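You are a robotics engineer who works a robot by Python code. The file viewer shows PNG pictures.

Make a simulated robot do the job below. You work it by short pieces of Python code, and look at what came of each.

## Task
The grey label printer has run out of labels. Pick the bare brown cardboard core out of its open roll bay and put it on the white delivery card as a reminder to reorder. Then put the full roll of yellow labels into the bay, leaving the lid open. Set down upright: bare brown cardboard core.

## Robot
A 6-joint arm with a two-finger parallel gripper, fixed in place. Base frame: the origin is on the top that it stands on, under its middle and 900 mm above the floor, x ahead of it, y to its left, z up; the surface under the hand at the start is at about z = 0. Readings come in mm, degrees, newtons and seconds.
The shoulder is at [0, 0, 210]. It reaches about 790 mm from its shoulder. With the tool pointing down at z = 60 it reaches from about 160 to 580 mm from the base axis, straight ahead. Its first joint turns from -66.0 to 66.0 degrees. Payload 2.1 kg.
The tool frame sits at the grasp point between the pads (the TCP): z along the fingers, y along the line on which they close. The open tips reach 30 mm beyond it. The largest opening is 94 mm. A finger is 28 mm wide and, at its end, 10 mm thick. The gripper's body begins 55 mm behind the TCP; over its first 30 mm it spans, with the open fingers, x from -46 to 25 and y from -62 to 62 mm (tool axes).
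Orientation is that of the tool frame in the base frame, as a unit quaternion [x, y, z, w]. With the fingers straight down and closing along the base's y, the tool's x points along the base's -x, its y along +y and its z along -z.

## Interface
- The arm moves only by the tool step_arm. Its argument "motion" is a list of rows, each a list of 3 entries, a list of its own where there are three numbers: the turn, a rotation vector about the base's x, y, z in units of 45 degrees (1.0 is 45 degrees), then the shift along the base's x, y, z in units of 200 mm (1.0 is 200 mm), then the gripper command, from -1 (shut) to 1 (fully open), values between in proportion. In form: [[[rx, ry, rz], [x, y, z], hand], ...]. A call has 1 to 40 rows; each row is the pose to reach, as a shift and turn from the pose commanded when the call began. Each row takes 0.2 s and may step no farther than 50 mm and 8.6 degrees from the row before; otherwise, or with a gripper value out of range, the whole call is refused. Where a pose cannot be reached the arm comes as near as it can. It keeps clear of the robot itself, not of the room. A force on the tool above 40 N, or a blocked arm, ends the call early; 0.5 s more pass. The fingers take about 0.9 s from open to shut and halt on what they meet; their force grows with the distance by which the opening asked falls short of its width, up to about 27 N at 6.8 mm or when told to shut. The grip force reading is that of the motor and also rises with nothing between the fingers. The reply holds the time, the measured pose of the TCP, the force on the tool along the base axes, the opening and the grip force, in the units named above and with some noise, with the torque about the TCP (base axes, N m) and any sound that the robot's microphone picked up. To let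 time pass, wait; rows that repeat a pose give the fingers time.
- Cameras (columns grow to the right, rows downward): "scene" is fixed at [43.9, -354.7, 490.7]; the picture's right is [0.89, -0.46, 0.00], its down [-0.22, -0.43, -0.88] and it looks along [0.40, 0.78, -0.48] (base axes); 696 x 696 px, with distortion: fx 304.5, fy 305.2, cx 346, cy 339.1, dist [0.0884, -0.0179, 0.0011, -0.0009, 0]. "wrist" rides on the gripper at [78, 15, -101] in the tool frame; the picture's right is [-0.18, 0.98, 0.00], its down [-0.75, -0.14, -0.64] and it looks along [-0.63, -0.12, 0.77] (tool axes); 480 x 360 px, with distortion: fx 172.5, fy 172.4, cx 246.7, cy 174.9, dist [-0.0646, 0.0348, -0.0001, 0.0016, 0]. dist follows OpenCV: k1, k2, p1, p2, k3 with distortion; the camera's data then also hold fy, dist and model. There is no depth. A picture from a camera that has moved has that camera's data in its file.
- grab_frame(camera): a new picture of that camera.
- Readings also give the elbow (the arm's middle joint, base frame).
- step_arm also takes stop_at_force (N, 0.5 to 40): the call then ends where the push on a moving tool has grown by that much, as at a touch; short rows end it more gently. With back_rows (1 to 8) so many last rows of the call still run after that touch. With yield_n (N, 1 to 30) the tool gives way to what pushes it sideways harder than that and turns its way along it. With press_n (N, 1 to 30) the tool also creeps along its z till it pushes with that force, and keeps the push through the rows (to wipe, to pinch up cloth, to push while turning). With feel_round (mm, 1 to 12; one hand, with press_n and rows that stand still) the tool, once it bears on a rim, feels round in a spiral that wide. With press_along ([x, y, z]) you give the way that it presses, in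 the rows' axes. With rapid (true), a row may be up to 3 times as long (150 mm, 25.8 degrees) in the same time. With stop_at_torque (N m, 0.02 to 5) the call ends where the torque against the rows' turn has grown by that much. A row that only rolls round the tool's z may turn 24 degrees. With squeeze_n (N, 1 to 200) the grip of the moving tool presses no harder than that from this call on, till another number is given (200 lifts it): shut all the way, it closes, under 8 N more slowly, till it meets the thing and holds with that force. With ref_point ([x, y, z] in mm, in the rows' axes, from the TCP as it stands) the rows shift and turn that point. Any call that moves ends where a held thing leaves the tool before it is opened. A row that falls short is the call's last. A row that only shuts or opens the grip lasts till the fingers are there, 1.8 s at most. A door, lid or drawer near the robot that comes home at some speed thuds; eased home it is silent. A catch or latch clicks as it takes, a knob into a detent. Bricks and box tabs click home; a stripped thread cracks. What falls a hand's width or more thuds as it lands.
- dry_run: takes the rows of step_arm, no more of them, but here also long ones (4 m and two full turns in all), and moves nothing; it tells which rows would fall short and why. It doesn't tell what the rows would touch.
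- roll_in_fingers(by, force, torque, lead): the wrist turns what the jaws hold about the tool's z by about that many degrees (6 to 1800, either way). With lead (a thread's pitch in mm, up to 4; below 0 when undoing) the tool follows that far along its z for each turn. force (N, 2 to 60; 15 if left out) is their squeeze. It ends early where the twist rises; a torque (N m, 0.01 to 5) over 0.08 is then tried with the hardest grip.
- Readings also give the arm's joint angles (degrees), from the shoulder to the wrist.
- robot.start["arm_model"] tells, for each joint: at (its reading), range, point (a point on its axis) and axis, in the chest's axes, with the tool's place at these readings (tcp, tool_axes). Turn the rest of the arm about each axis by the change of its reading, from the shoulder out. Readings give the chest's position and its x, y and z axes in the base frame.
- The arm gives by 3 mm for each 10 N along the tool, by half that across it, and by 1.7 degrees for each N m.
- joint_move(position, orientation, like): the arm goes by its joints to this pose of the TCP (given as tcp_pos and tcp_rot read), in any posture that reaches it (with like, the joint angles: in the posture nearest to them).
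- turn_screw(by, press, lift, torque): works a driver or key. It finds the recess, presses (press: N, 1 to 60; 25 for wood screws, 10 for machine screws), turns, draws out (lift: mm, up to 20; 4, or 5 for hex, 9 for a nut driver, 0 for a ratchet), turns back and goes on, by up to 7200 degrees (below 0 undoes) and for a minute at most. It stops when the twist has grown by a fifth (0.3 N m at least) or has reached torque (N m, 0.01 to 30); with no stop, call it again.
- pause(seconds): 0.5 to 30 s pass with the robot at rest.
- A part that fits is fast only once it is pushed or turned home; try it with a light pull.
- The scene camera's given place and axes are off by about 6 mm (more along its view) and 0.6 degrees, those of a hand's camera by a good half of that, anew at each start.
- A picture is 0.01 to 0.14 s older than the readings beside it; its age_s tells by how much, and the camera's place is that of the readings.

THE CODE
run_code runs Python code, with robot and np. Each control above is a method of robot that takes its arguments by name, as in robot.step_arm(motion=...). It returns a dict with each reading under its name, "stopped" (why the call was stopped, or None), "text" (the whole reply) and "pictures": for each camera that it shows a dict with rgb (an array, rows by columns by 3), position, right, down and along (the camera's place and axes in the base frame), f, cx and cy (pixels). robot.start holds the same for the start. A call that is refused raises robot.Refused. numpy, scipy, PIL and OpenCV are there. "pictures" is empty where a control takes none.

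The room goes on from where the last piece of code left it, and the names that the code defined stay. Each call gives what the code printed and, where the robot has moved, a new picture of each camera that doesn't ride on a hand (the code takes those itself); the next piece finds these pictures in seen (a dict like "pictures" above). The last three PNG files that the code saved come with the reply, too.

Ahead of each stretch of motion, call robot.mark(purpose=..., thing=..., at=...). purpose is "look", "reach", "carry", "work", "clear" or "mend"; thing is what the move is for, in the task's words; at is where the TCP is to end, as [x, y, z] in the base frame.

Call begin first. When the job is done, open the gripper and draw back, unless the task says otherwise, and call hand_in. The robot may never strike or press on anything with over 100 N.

Request:
begin()

```text
The code runs in /workdir/runs/start0.
time: 0.0
tcp_pos: [252.8, 113.2, 378.3]
tcp_rot: [0.0, 1.0, 0.001, 0.0]
ft_force: [0.3, 0.5, -0.1]
wrist_torque: [-0.04, 0.0, 0.01]
grip_width: 93.9
gripper_force: 0.1
joint angles: [-24.0, -10.0, 0.0, 61.8, 0.1, 90.0, 24.0]
elbow: [-40.2, -16.1, 454.2]
chest position: [0.2, -0.0, 209.4]
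chest axes: [[1.0, -0.0002, 0.0], [0.0002, 1.0, 0.0], [0.0, 0.0, 1.0]]
at 0 s; pictures: scene
```

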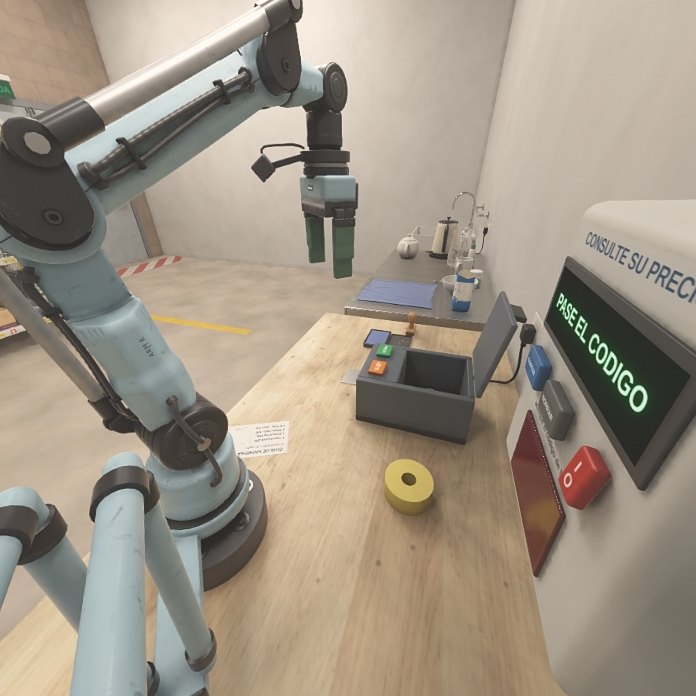

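```python
from PIL import Image
import cv2
print(robot.start.keys())
print(robot.start['arm_model'])
s=robot.grab_frame(camera='scene')['pictures']['scene']
w=robot.grab_frame(camera='wrist')['pictures']['wrist']
for p in (s,w): print({k:v for k,v in p.items() if k!='rgb'})
S0,W0=s,w
Image.fromarray(w['rgb']).resize((1440,1080),Image.LANCZOS).save('w0.png')
Image.fromarray(s['rgb']).crop((320,270,560,530)).resize((1200,1300),Image.LANCZOS).save('s0.png')
Image.fromarray(s['rgb']).crop((180,380,340,500)).resize((1280,960),Image.LANCZOS).save('s1.png')
```

```text
dict_keys(['stopped', 'text', 'time', 'tcp_pos', 'tcp_rot', 'ft_force', 'wrist_torque', 'grip_width', 'gripper_force', 'joint angles', 'elbow', 'chest position', 'chest axes', 'pictures', 'arm_model'])
{'at': [-24.04, -10.03, 0.0, 61.79, 0.06, 89.96, 24.04], 'range': [[-64.0, 64.0], [-52.0, 84.0], [0.0, 0.0], [28.0, 167.0], [-164.0, 164.0], [-115.0, 115.0], [-172.0, 172.0]], 'point': [[0.0, 0.0, -110.0], [0.0, 0.0, 0.0], [-11.9, -5.3, 73.9], [-39.8, -17.7, 246.2], [161.4, 72.0, 364.4], [252.7, 112.8, 364.4], [252.7, 112.8, 303.4]], 'axis': [[0.0, 0.0, -1.0], [0.0, 0.0, 0.0], [0.0, 0.0, 0.0], [0.0, 0.0, 0.0], [0.9132, 0.4075, 0.0], [-0.4075, 0.9132, 0.0011], [0.0001, 0.0013, -1.0]], 'slides': [False, False, False, False, False, False, False], 'tcp': [252.8, 113.0, 168.4], 'tool_axes': [[-1.0, -0.0001, -0.0001], [-0.0001, 1.0, 0.0013], [0.0001, 0.0013, -1.0]]}
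{'position': array([  43.9, -354.7,  490.7]), 'right': array([ 0.8888, -0.4582,  0.    ]), 'down': array([-0.2208, -0.4284, -0.8762]), 'along': array([ 0.4015,  0.7788, -0.4819]), 'f': 304.5, 'cx': 346.0, 'cy': 339.1, 'fy': 305.2, 'dist': array([ 0.0884, -0.0179,  0.0011, -0.0009,  0.    ]), 'model': 'radial', 'age_s': 0.027}
{'position': array([177.5, 127.4, 479. ]), 'right': array([0.1839, 0.983 , 0.0018]), 'down': array([ 0.7534, -0.1421,  0.6421]), 'along': array([ 0.6314, -0.1167, -0.7667]), 'f': 172.5, 'cx': 246.7, 'cy': 174.9, 'fy': 172.4, 'dist': array([-0.0646,  0.0348, -0.0001,  0.0016,  0.    ]), 'model': 'radial', 'age_s': 0.036}
at 0 s; pictures: w0.png, s0.png, s1.png
```

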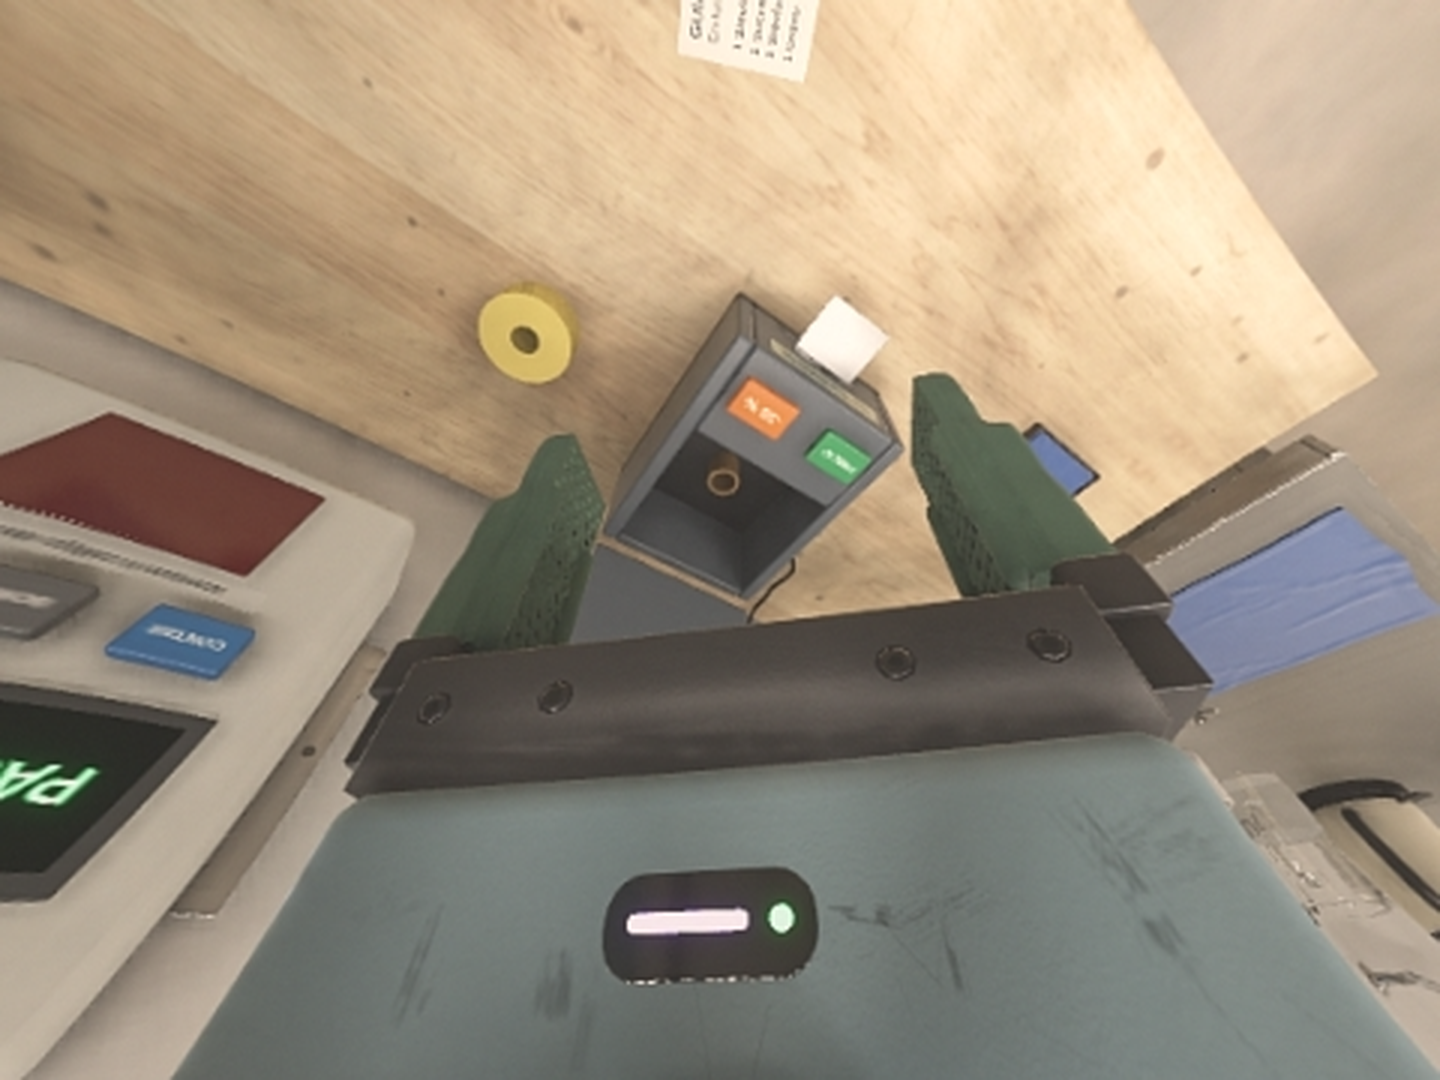

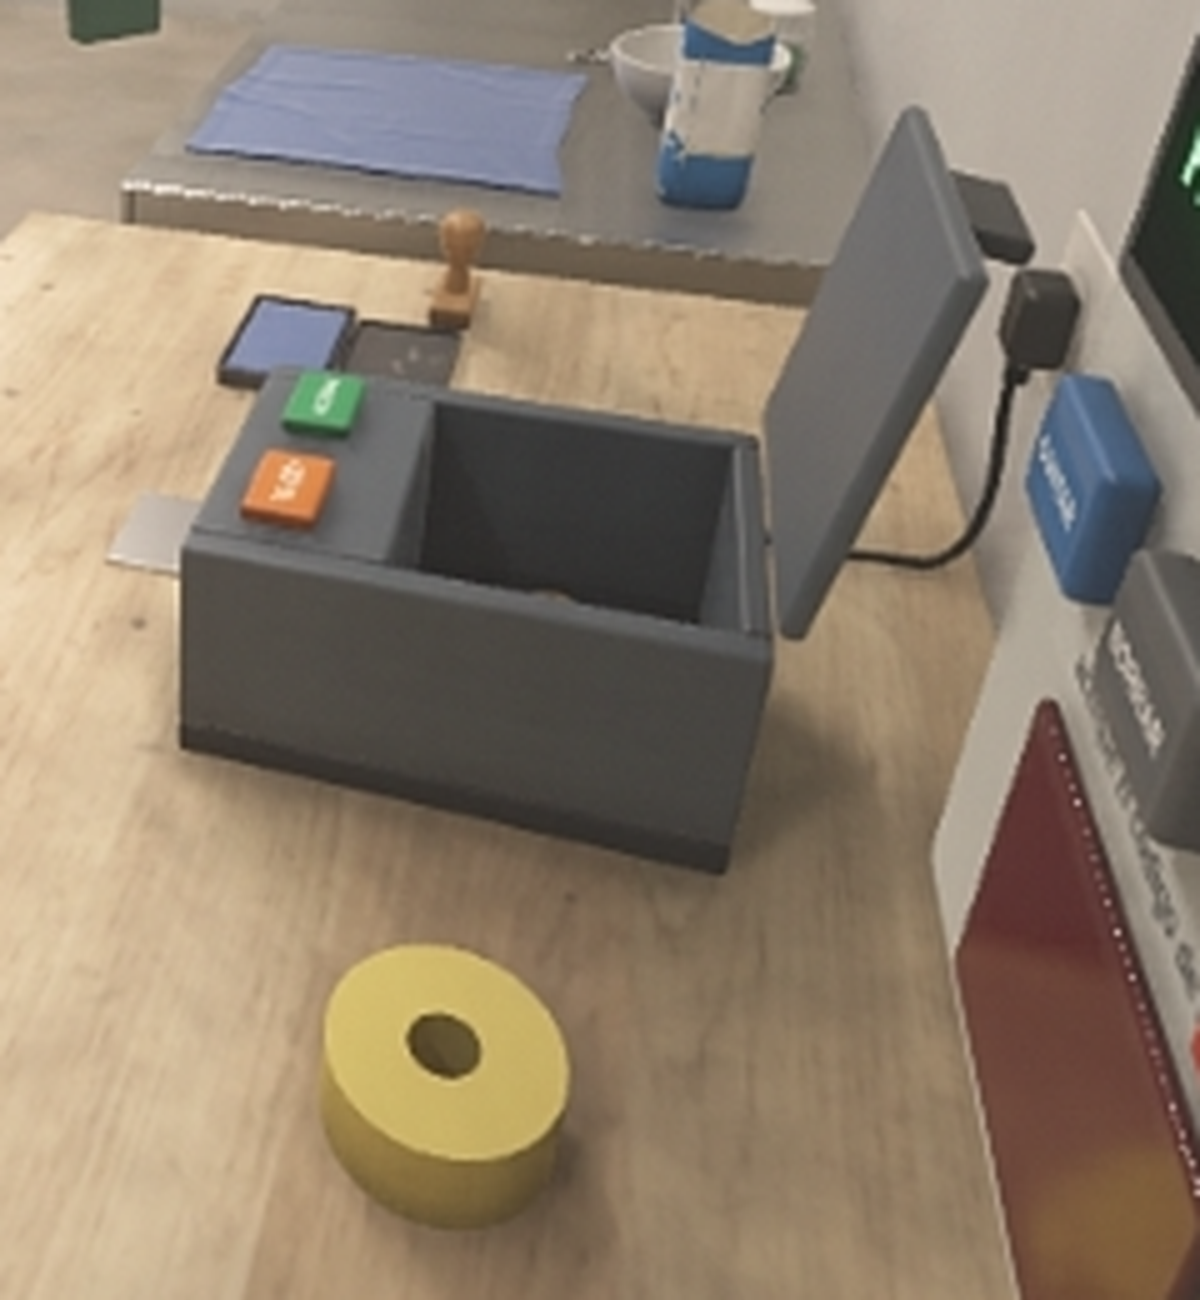

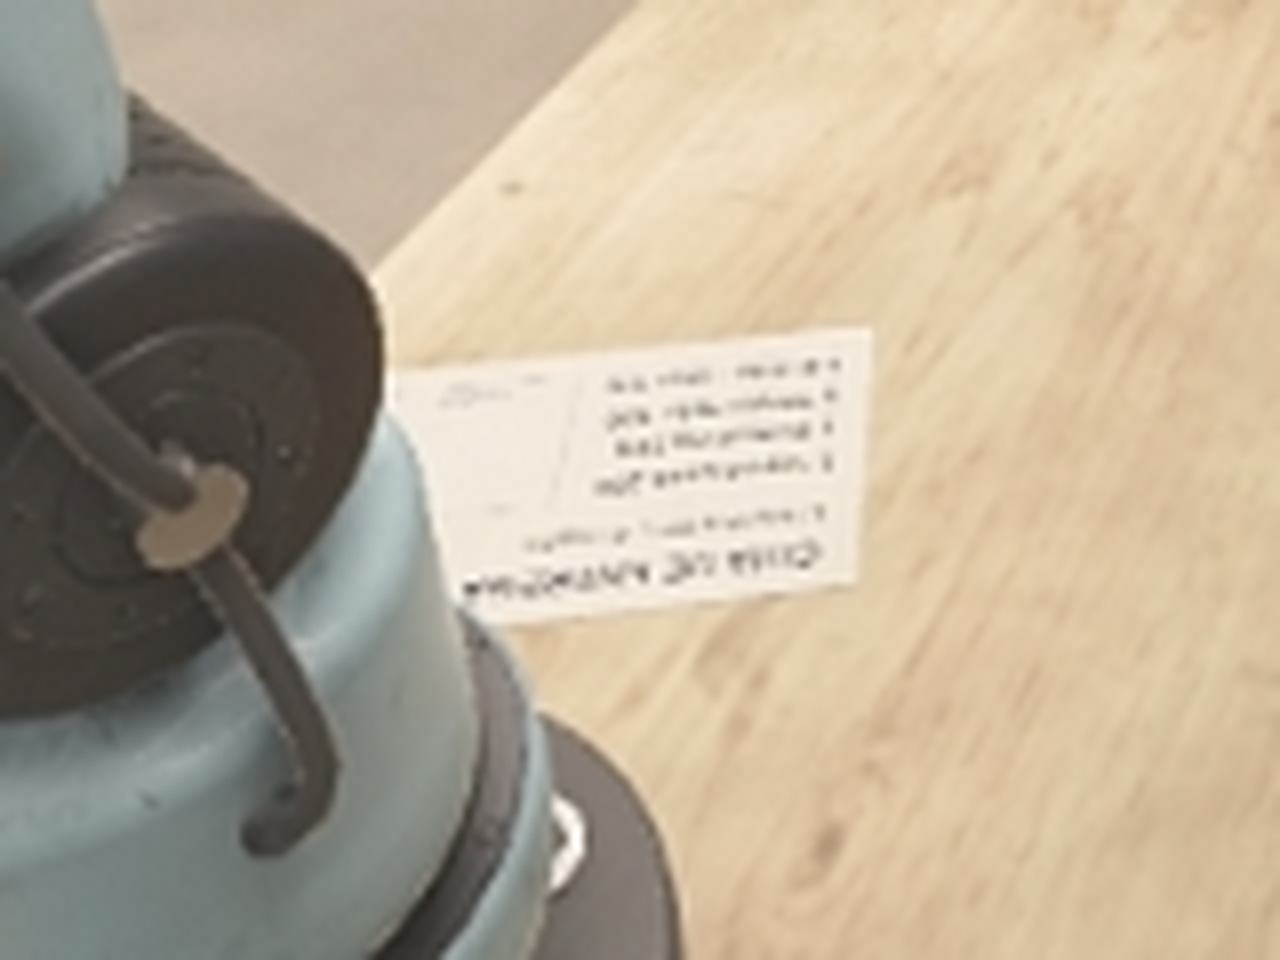

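```python
from scipy.spatial.transform import Rotation as Rot
def Kof(p): return np.array([[p['f'],0,p['cx']],[0,p['fy'],p['cy']],[0,0,1.]])
def ray(p,u,v):
    xy=cv2.undistortPointsIter(np.array([[[u,v]]],float),Kof(p),np.array(p['dist'],float),None,None,(3,100,1e-10))[0,0]
    d=xy[0]*p['right']+xy[1]*p['down']+p['along']
    return np.array(p['position'],float),d/np.linalg.norm(d)
def onz(p,u,v,z=0):
    o,d=ray(p,u,v); return o+d*(z-o[2])/d[2]
def tri(*obs):
    A=np.zeros((3,3));b=np.zeros(3);rs=[]
    for p,u,v in obs:
        o,d=ray(p,u,v);M=np.eye(3)-np.outer(d,d);A+=M;b+=M@o;rs.append((o,M))
    x=np.linalg.solve(A,b)
    return x.round(1),[round(float(np.linalg.norm(M@(x-o))),1) for o,M in rs]
def proj(p,X):
    X=np.atleast_2d(np.array(X,float))-p['position']
    c=np.stack([X@p['right'],X@p['down'],X@p['along']],1)
    return cv2.projectPoints(c,np.zeros(3),np.zeros(3),Kof(p),np.array(p['dist'],float))[0][:,0]
def crop(p,box,k,name,gam=1.0,pts=None):
    a=(255*(p['rgb']/255.)**gam).astype(np.uint8)
    im=np.array(Image.fromarray(a).crop(box).resize(((box[2]-box[0])*k,(box[3]-box[1])*k),Image.BICUBIC))
    if pts is not None:
        for u,v in pts: cv2.circle(im,(int(round((u+.5-box[0])*k-.5)),int(round((v+.5-box[1])*k-.5))),2,(255,0,0),-1)
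    Image.fromarray(im).save(name)
def unc(box,k,x,y): return (box[0]+(x+.5)/k-.5, box[1]+(y+.5)/k-.5)
def avg(cam,n=8):
    ps=[robot.grab_frame(camera=cam)['pictures'][cam] for _ in range(n)]
    p=dict(ps[0]);p['rgb']=np.mean([q['rgb'] for q in ps],0).round().astype(np.uint8)
    for k in ('position','right','down','along'): p[k]=np.mean([q[k] for q in ps],0)
    return p
S0=avg('scene');W0=avg('wrist')
crop(W0,(150,80,310,220),8,'w0.png',0.7)
crop(S0,(340,330,500,460),8,'s0.png',0.7)
crop(S0,(370,445,450,525),12,'s1.png',1)
```

```text
at 0 s; pictures: w0.png, s0.png, s1.png
```

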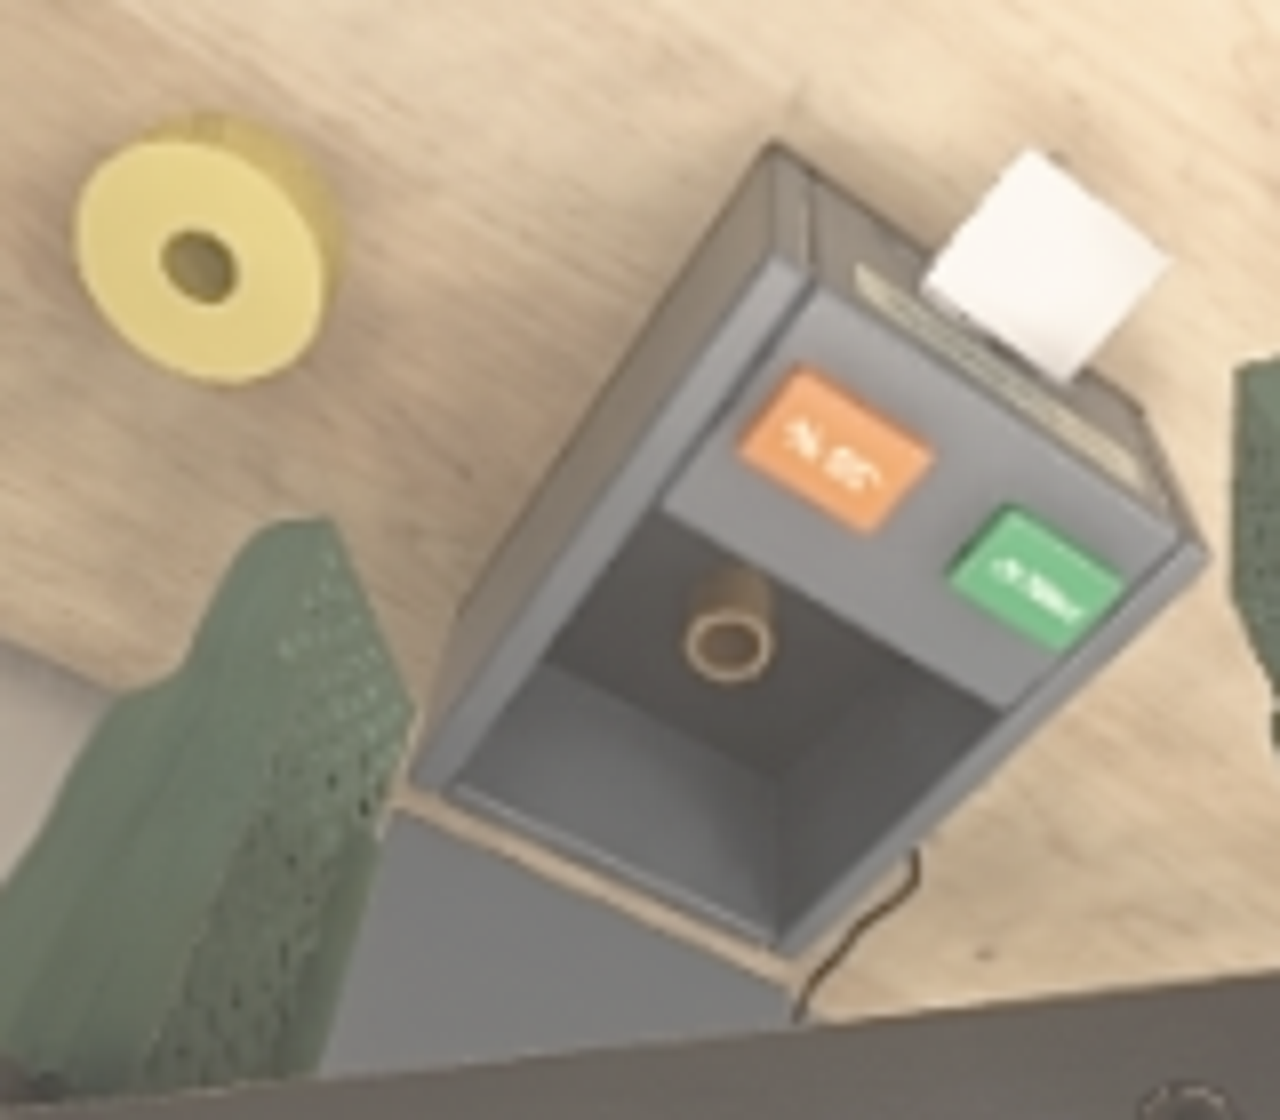

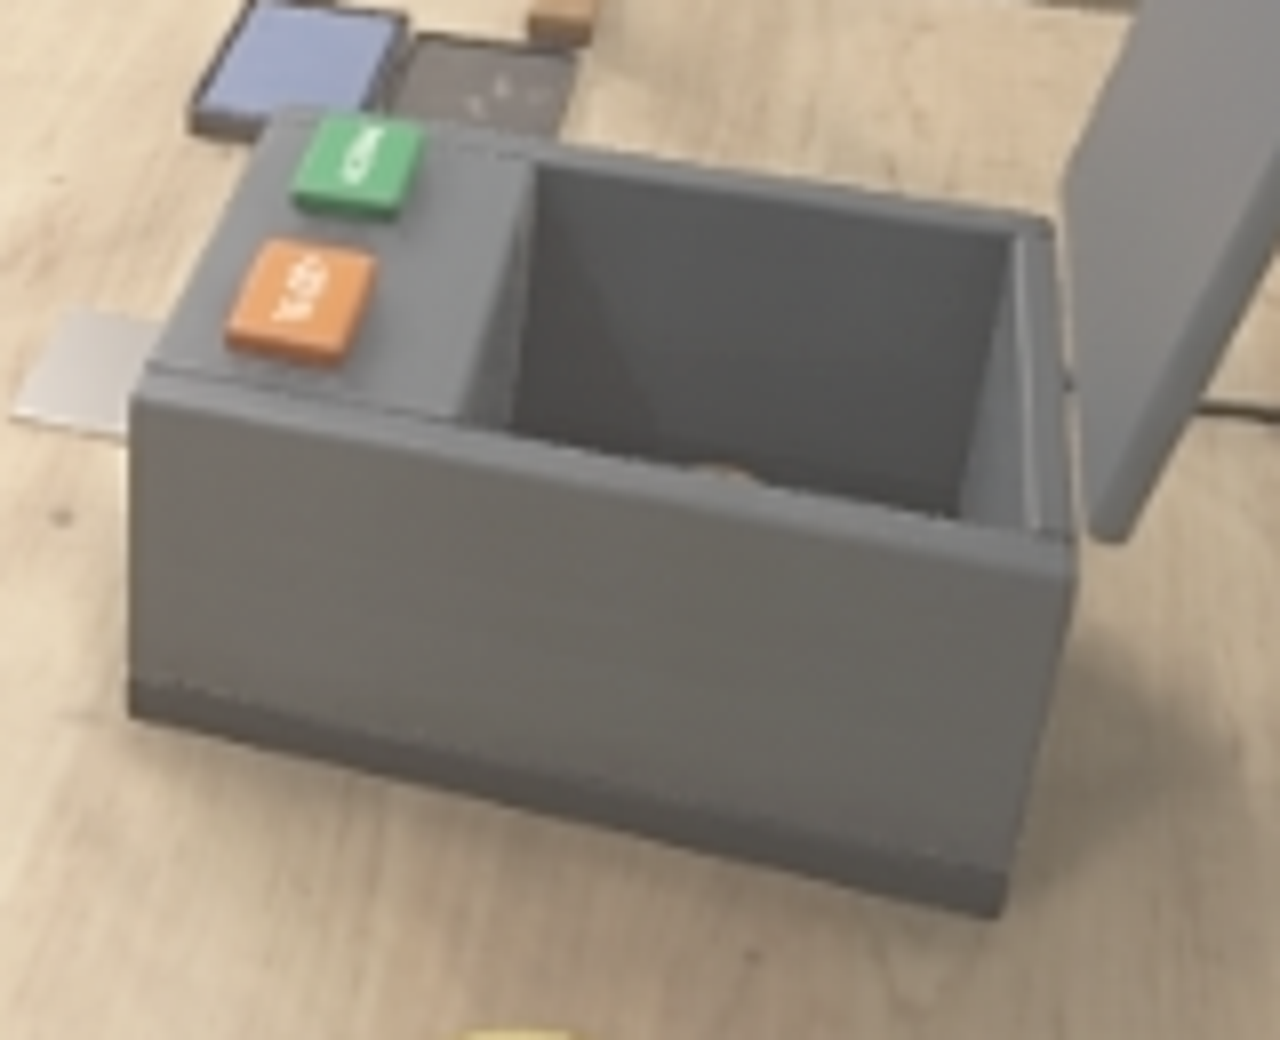

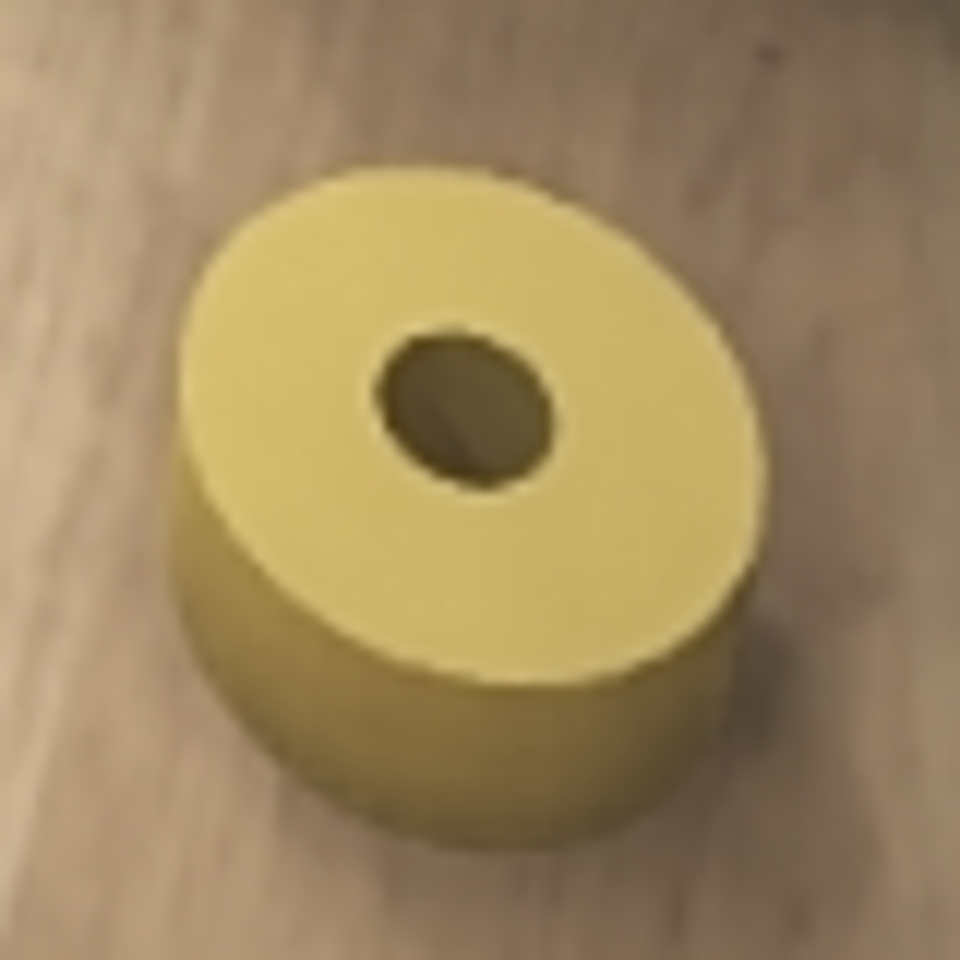

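```python
bw=(150,80,310,220);bs=(340,330,500,460)
w=lambda x,y:(W0,*unc(bw,8,x,y)); s=lambda x,y:(S0,*unc(bs,8,x,y)); s1=lambda x,y:(S0,*unc((370,445,450,525),12,x,y))
print('roll hole',tri(w(200,266),s1(466,410)))
print('orange',tri(w(835,450),s(302,295)))
print('green',tri(w(1037,578),s(358,160)))
print('front near top',tri(w(778,255),s(135,398)))
print('front near bottom',tri(w(773,143),s(130,716)))
print('front far top',tri(w(1210,552),s(275,108)))
print('back near top',tri(w(410,782),s(1075,575)))
print('back far top',tri(w(790,960),s(1050,218)))
print('bay front near',tri(w(663,510),s(460,417)))
print('bay front far',tri(w(1003,714),s(535,163)))
print('bay back far',tri(w(778,935),s(1012,236)))
print('bay back near',tri(w(460,785),s(1035,528)))
print('label',tri(w(1030,147),s(10,415)),tri(w(1172,260),s(72,311)))
print('knot',tri(w(985,953),s(890,185)))
print('back near bottom',onz(*s(1000,918)), 'front near bottom',onz(*s(130,716)),onz(*w(773,143)))
for z in (30,40,50,60): print('core top',z,onz(*w(730,645),z),onz(*w(685,645),z),onz(*w(775,645),z),onz(*s(722,467),z))
for z in (0,10,20,30): print('floor back far',z,onz(*w(778,775),z))
sc=lambda x,y:(S0,*unc((180,380,340,500),8,x,y)); wf=lambda x,y:(W0,*unc((0,0,480,360),3,x,y))
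print('card',tri(sc(873,326),wf(803,82)),tri(sc(857,581),wf(678,54)))
for q in [(873,326),(857,581),(390,372),(495,627)]: print(onz(*sc(*q)))
for q in [(803,82),(678,54),(818,0),(681,0)]: print(onz(*wf(*q)))
for z in (30,35,40):
    print(z,[onz(*s1(*q),z).round(1) for q in [(180,380),(768,470),(420,165),(530,686),(466,410)]])
print(onz(*s1(510,853),0))
```

```text
roll hole (array([301.5, -91.1,  25. ]), [1.2, 1.2])
orange (array([362.6, 110.5, 115.2]), [1.3, 1.3])
green (array([417.3, 165.2, 114.6]), [1.4, 1.4])
front near top (array([307.2, 104.1, 103.3]), [1.7, 1.7])
front near bottom (array([307.4, 102.6,  -6.7]), [2.3, 2.3])
front far top (array([424.2, 221.2, 103. ]), [2.2, 2.2])
back near top (array([468.3, -60. , 106.2]), [0.6, 0.6])
back far top (array([585.9,  56.9, 106.3]), [0.6, 0.6])
bay front near (array([376.9,  55.4, 106.1]), [1.7, 1.7])
bay front far (array([474.2, 151.1, 106.4]), [2.4, 2.4])
bay back far (array([569.8,  55.1, 106.3]), [1.3, 1.3])
bay back near (array([473.6, -43.1, 105.6]), [0.4, 0.4])
label (array([308.2, 180.9,  46.6]), [2.2, 2.2]) (array([351.2, 222.8,  45.5]), [2.0, 2.0])
knot (array([616.9, 135.7,  74.8]), [10.7, 10.7])
back near bottom [464.32968754 -64.51121688   0.        ] front near bottom [301.41159417  96.3965551    0.        ] [307.92226643 102.34346166   0.        ]
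core top 30 [483.9672519   51.90073787  30.        ] [480.64633067  34.36837824  30.        ] [487.27885069  69.42472449  30.        ] [495.92943337  79.98553561  30.        ]
core top 40 [477.14170063  53.58223591  40.        ] [473.89474201  36.440352    40.        ] [480.37954444  70.71593329  40.        ] [486.11763756  70.55020816  40.        ]
core top 50 [470.31614936  55.26373395  50.        ] [467.14315335  38.51232575  50.        ] [473.48023819  72.0071421   50.        ] [476.30584174  61.11488071  50.        ]
core top 60 [463.49059809  56.945232    60.        ] [460.3915647   40.58429951  60.        ] [466.58093193  73.29835091  60.        ] [466.49404592  51.67955326  60.        ]
floor back far 0 [579.24445918  53.54803482   0.        ]
floor back far 10 [570.85730972  55.0898295   10.        ]
floor back far 20 [562.47016026  56.63162418  20.        ]
floor back far 30 [554.0830108   58.17341886  30.        ]
card (array([171.3, 175.3, -12.6]), [2.0, 2.0]) (array([139.9,  89.2, -10.7]), [1.8, 1.8])
[166.31286855 162.61975558   0.        ]
[136.14766004  80.27335346   0.        ]
[ 4.61018307e+01  2.07801866e+02 -5.68434189e-14]
[ 55.56258928 108.55016996   0.        ]
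[173.32395909 173.58550901   0.        ]
[142.40710368  89.61295204   0.        ]
[134.65115318 187.48842792   0.        ]
[117.74887969  98.32833874   0.        ]
30 [array([264. , -71.9,  30. ]), array([ 329.2, -119.8,   30. ]), array([316.9, -57.8,  30. ]), array([ 280. , -129.7,   30. ]), array([297.4, -93.9,  30. ])]
35 [array([261.6, -75. ,  35. ]), array([ 326.1, -122.3,   35. ]), array([313.9, -61. ,  35. ]), array([ 277.4, -132.1,   35. ]), array([294.7, -96.7,  35. ])]
40 [array([259.2, -78. ,  40. ]), array([ 323. , -124.9,   40. ]), array([311. , -64.3,  40. ]), array([ 274.8, -134.5,   40. ]), array([291.9, -99.6,  40. ])]
[ 278.30403958 -131.9607697     0.        ]
at 0 s; pictures: none, as the robot has not moved
```

```python
R0=Rot.from_quat([0,1,0,0]); P0=np.array([252.8,113.1,378.3])
def tool2base(q,P=P0,R=R0): return P+R.apply(q)
pts=[[x,y,z] for x in(-46,25) for y in(-62,62) for z in(-55,-85)]+[[x,y,30] for x in(-14,14) for y in(-57,-47,47,57)]+[[78,15,-101],[0,0,0]]
crop(S0,(235,120,385,290),7,'s0.png',0.7,proj(S0,tool2base(pts)))
crop(W0,(100,100,420,290),4,'w0.png',0.7,proj(W0,tool2base(pts[:16])))
for q in [(507,440),(553,690),(525,560)]: print(onz(S0,*q))
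def row(P,yaw,g,Pc=P0,yc=0): return [[0,0,(yaw-yc)/45],list((np.array(P)-Pc)/200),g]
r=robot.dry_run(motion=[row(p,-45,0) for p in [(473,54,220),(473,54,55),(473,54,190),(300,110,190),(102,150,120),(102,150,42),(102,150,110),(299,-92,110),(299,-92,42),(299,-92,190),(473,54,190),(473,54,55),(473,54,280)]])
print(r['text'])
```

```text
[550.34663252 -93.52219634   0.        ]
[ 297.07235814 -339.51169232    0.        ]
[ 3.82233611e+02 -2.49628985e+02 -5.68434189e-14]
every row is in reach
at 0 s; pictures: scene, s0.png, w0.png
```

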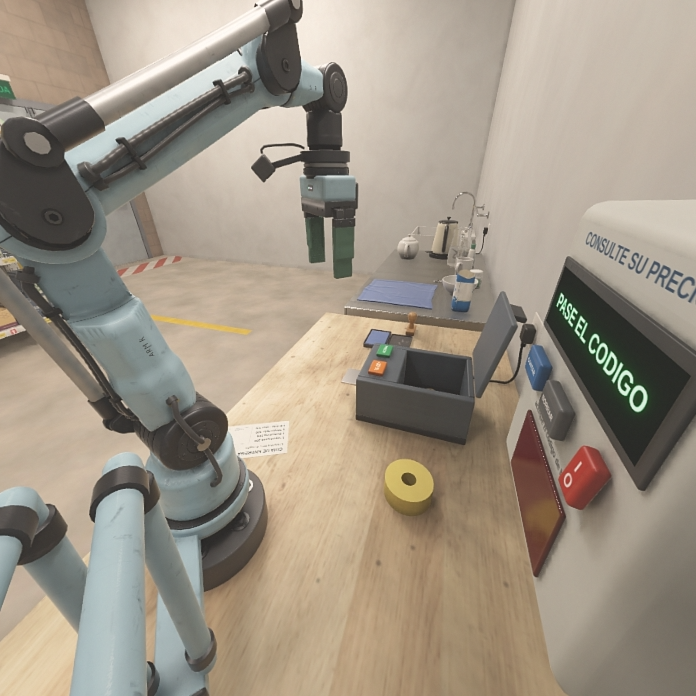

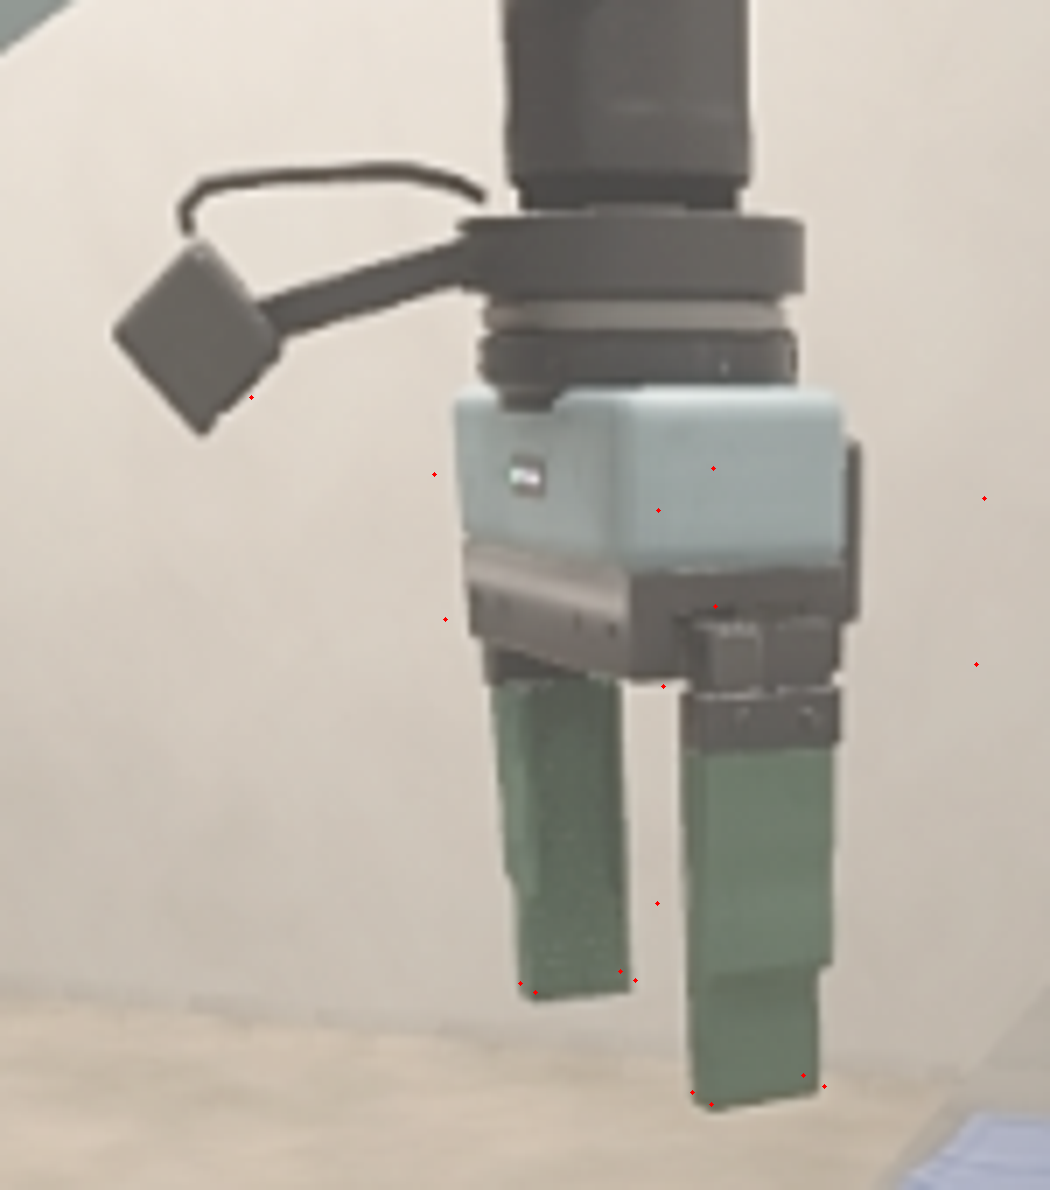

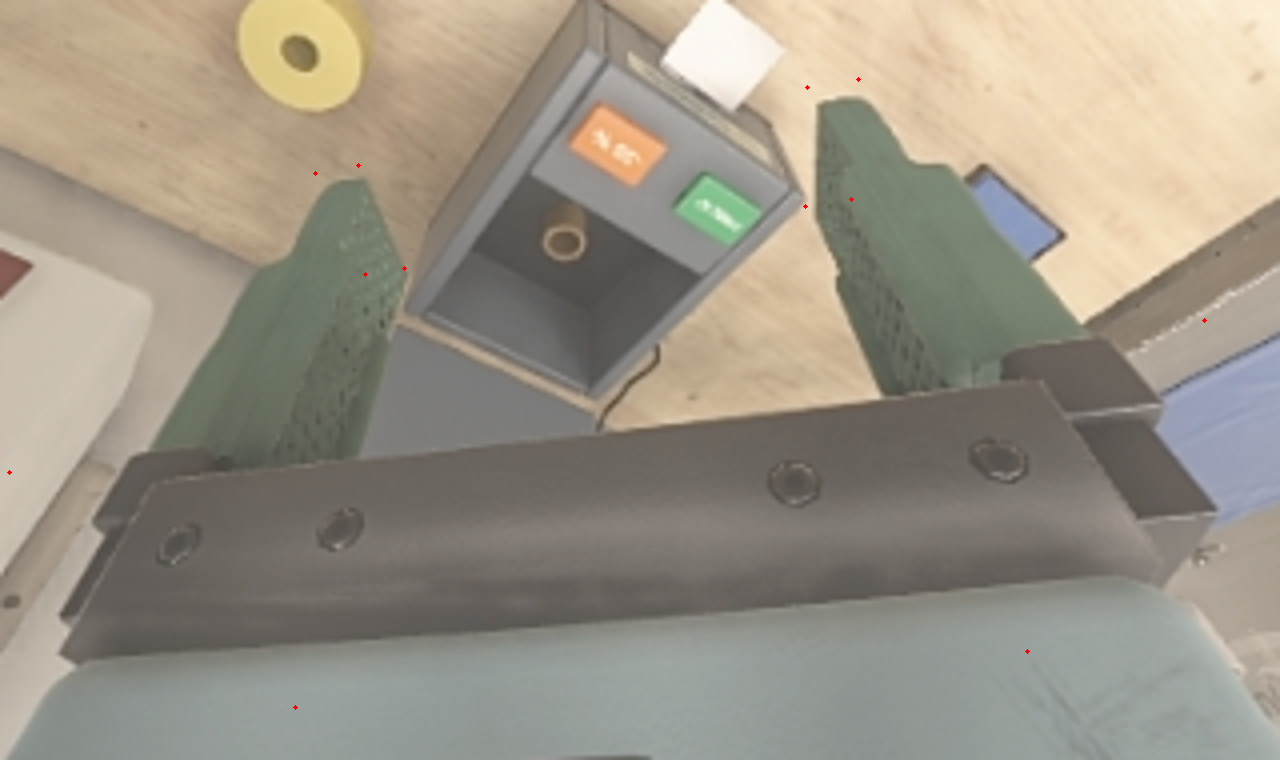

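```python
CUR={'P':P0.copy(),'yaw':0.0,'g':1.0}
gw=lambda w:2*w/94-1
def rounded(pts,rad):
    pts=[np.array(p,float) for p in pts];out=[pts[0]]
    for i in range(1,len(pts)-1):
        a,b,c=pts[i-1:i+2];r=rad[i-1] if hasattr(rad,'__len__') else rad
        la,lc=np.linalg.norm(a-b),np.linalg.norm(c-b)
        p=b+(a-b)/la*min(r,la*(1 if i==1 else .5));q=b+(c-b)/lc*min(r,lc*(1 if i==len(pts)-2 else .5))
        out+=[(1-t)**2*p+2*t*(1-t)*b+t*t*q for t in np.linspace(0,1,20)]
    out.append(pts[-1]);return np.array(out)
def plan(way,yaw=None,g=None,v=150,rad=50,gspan=(0,.8),yspan=(0,1)):
    C=rounded([CUR['P']]+list(way),rad);L=np.r_[0,np.cumsum(np.linalg.norm(np.diff(C,axis=0),axis=1))]
    n=int(min(40,max(3,np.ceil(L[-1]/(v*.2))+2)))
    k=np.arange(n)+.5;sp=np.sin(np.pi/2*np.minimum(1,np.minimum(k,n-k)/3.));f=np.cumsum(sp)/sp.sum()
    yaw=CUR['yaw'] if yaw is None else yaw;g=CUR['g'] if g is None else g
    rows=[];Ps=[]
    for x in f:
        P=np.array([np.interp(x*L[-1],L,C[:,j]) for j in range(3)]);Ps.append(P)
        a=np.clip((x-yspan[0])/(yspan[1]-yspan[0]),0,1);b=np.clip((x-gspan[0])/(gspan[1]-gspan[0]),0,1)
        rows.append([[0,0,float(a*(yaw-CUR['yaw'])/45)],[float(t) for t in (P-CUR['P'])/200],float(CUR['g']+b*(g-CUR['g']))])
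    return rows,np.array(Ps),yaw,g
def go(way,yaw=None,g=None,v=150,rad=50,gspan=(0,.8),yspan=(0,1),**kw):
    rows,Ps,yaw,g=plan(way,yaw,g,v,rad,gspan,yspan)
    r=robot.step_arm(motion=rows,**kw)
    CUR.update(P=Ps[-1] if not r['stopped'] else np.array(r['tcp_pos'],float),yaw=yaw,g=g)
    print(r['text']);return r
def grip(g,n=1,**kw):
    r=robot.step_arm(motion=[[[0,0,0],[0,0,0],float(g)]]*n,**kw);CUR['g']=g;print(r['text']);return r
robot.mark(purpose='reach',thing='bare brown cardboard core',at=[472,54,170])
r=go([(465,56,250),(472,54,170)],yaw=-45,g=gw(58),v=170,rad=70,yspan=(0,.85))
W1=avg('wrist');S1=avg('scene')
crop(W1,(0,0,480,360),3,'w0.png',0.7)
crop(W1,(150,90,340,240),7,'w1.png',0.6)
```

```text
time: 2.9
tcp_pos: [470.2, 56.2, 169.7]
tcp_rot: [0.382, 0.924, 0.0, 0.0]
ft_force: [-0.9, 0.3, 0.6]
wrist_torque: [-0.01, -0.01, -0.03]
grip_width: 57.8
gripper_force: 0.1
joint angles: [-6.8, 31.4, 0.0, 103.2, 0.0, 89.9, 51.8]
elbow: [127.9, 14.7, 422.8]
joints allow a turn about the tool's z of: [120.0, -220.0]
chest position: [0.2, -0.0, 209.4]
chest axes: [[1.0, 0.0, 0.0], [0.0, 1.0, 0.0], [0.0, 0.0, 1.0]]
at 3 s; pictures: scene, w0.png, w1.png
```

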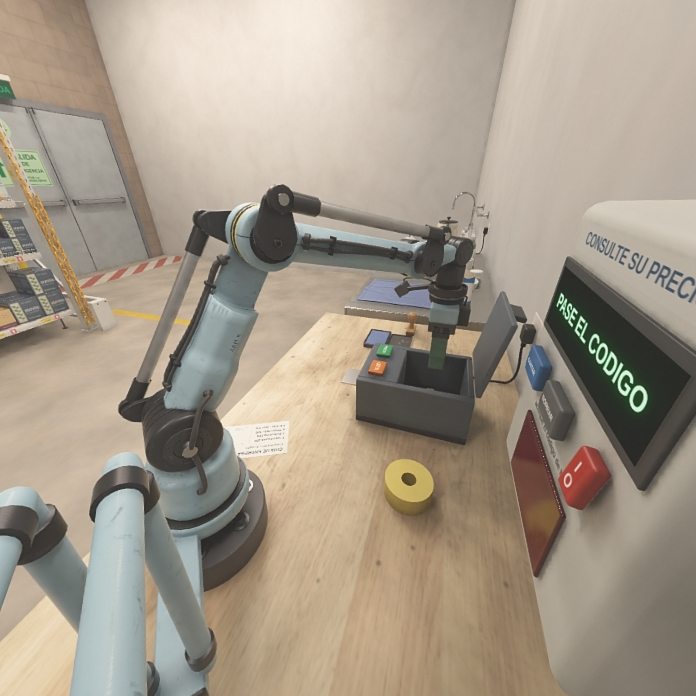

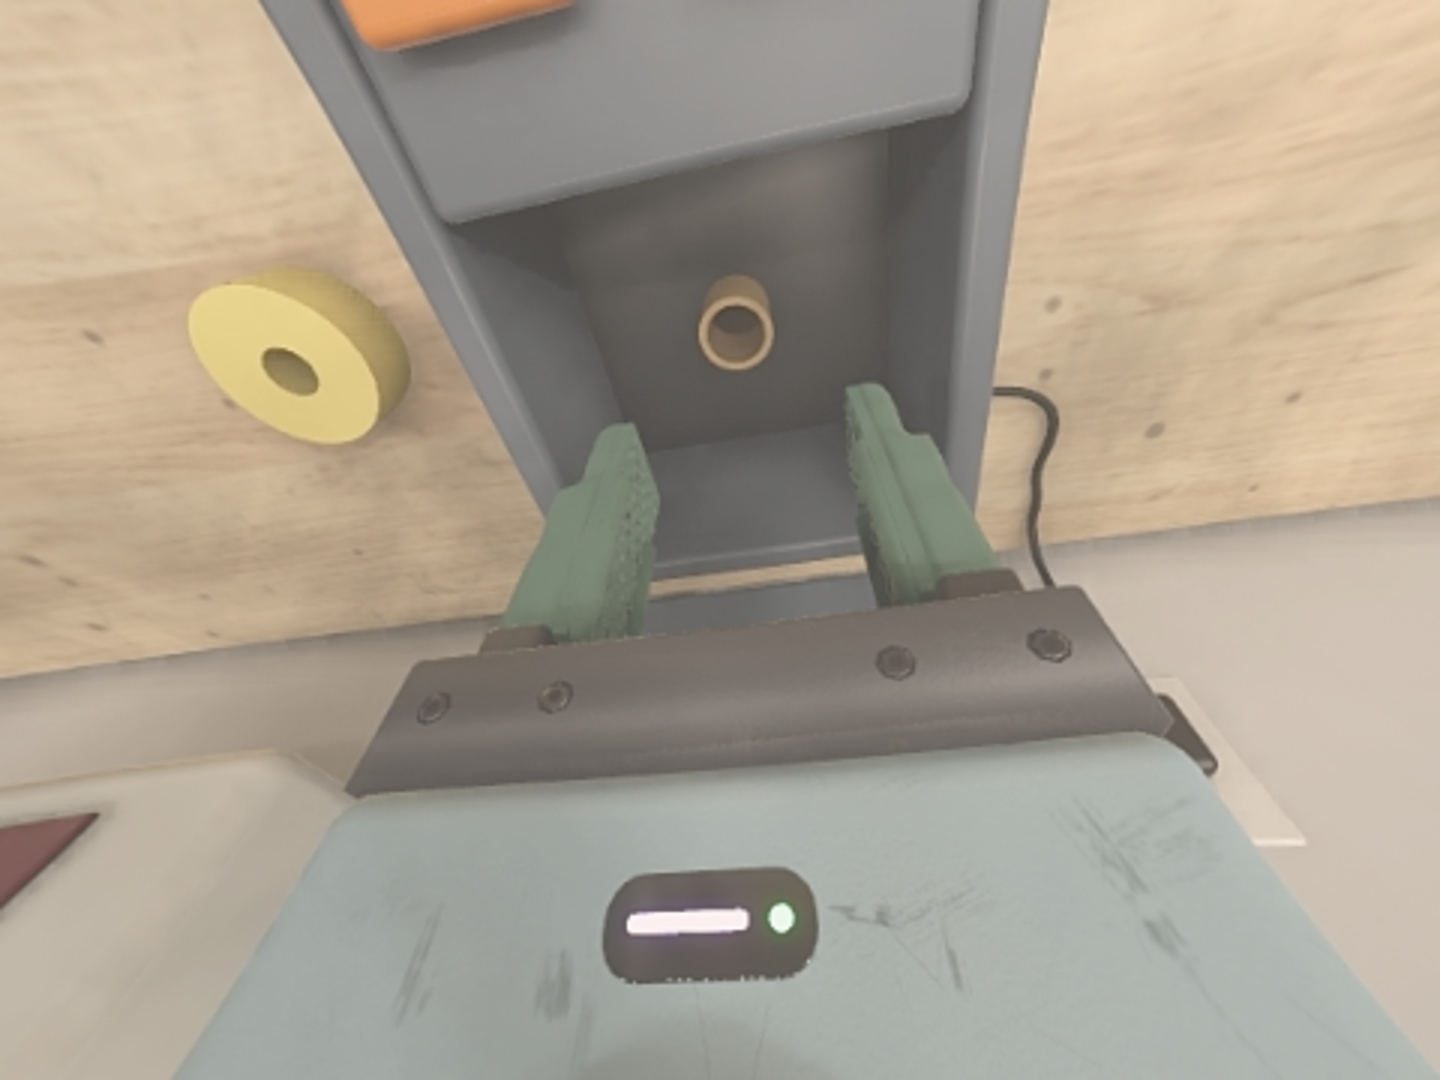

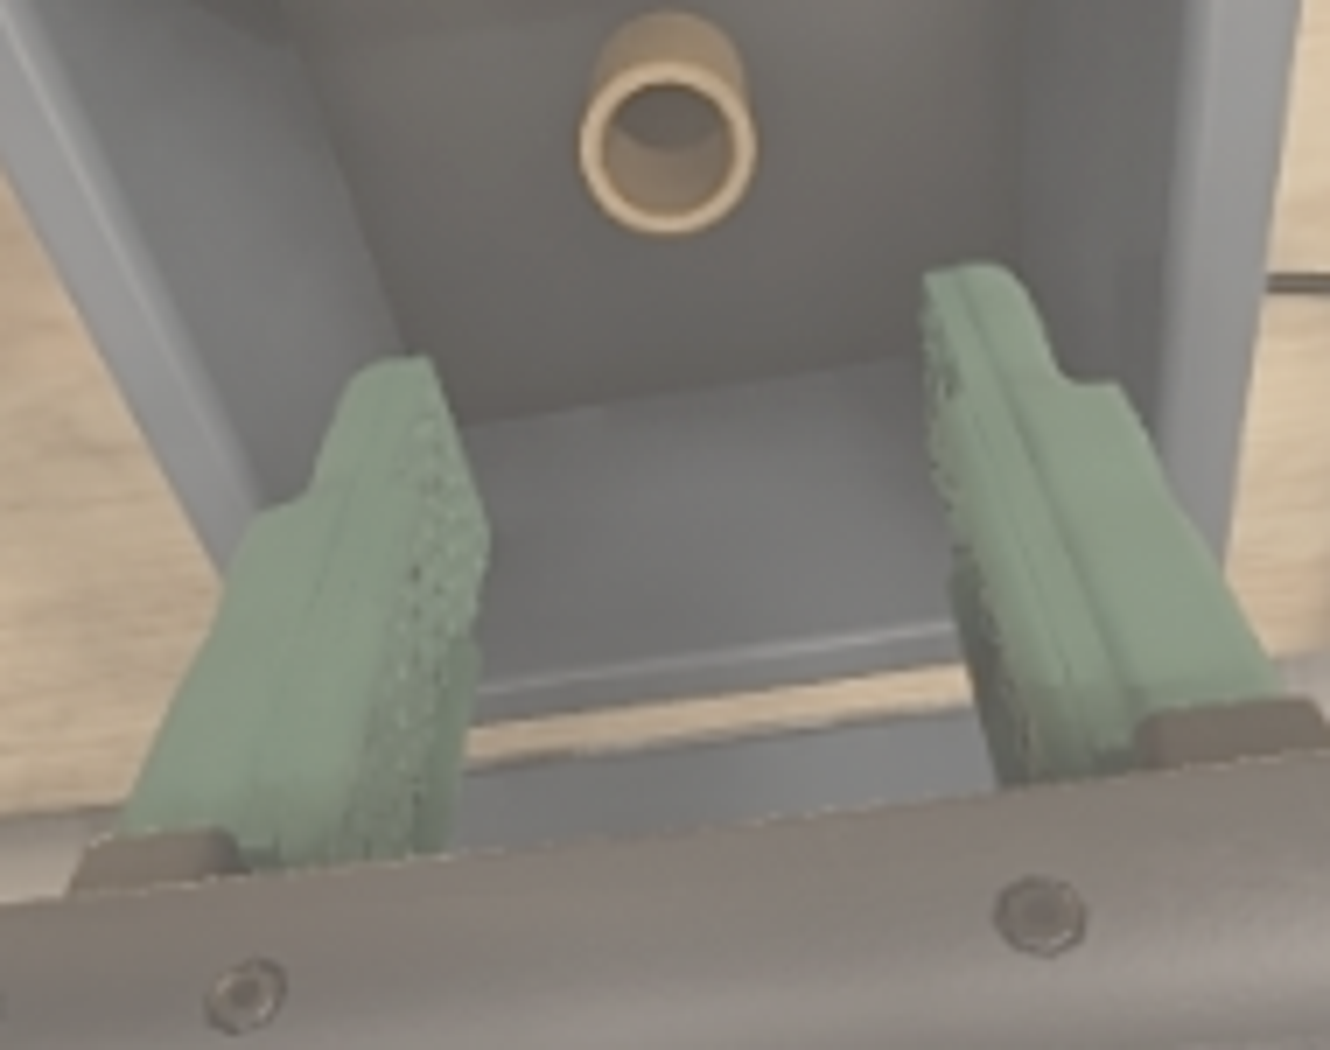

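```python
r=robot.grab_frame(camera='wrist');print(r['text']);print({k:v for k,v in W1.items() if k!='rgb'})
def ortho(p,z,x0,x1,y0,y1,k=1.5):
    xs=np.arange(x1,x0,-1/k);ys=np.arange(y1,y0,-1/k)
    X,Y=np.meshgrid(xs,ys,indexing='ij');P=np.stack([X,Y,np.full_like(X,z)],-1)-p['position']
    a=P@p['along'];x=P@p['right']/a;y=P@p['down']/a;r2=x*x+y*y;k1,k2,p1,p2,k3=p['dist']
    d=1+k1*r2+k2*r2*r2
    u=(x*d+2*p1*x*y+p2*(r2+2*x*x))*p['f']+p['cx'];v=(y*d+p1*(r2+2*y*y)+2*p2*x*y)*p['fy']+p['cy']
    u[(a<=0)|(r2>4)]=-9
    return cv2.remap(p['rgb'],u.astype(np.float32),v.astype(np.float32),cv2.INTER_CUBIC)
for n,p in (('a',S1),('b',W0),('c',W1)): Image.fromarray(ortho(p,0,0,800,-400,600,1.3)).save(n+'.png')
```

```text
taken
{'position': array([426.5, 122.3, 270.8]), 'right': array([ 8.246e-01,  5.657e-01, -8.000e-04]), 'down': array([ 0.4339, -0.6316,  0.6425]), 'along': array([ 0.363 , -0.5302, -0.7662]), 'f': 172.5, 'cx': 246.7, 'cy': 174.9, 'fy': 172.4, 'dist': array([-0.0646,  0.0348, -0.0001,  0.0016,  0.    ]), 'model': 'radial', 'age_s': 0.047}
at 3 s; pictures: a.png, b.png, c.png
```

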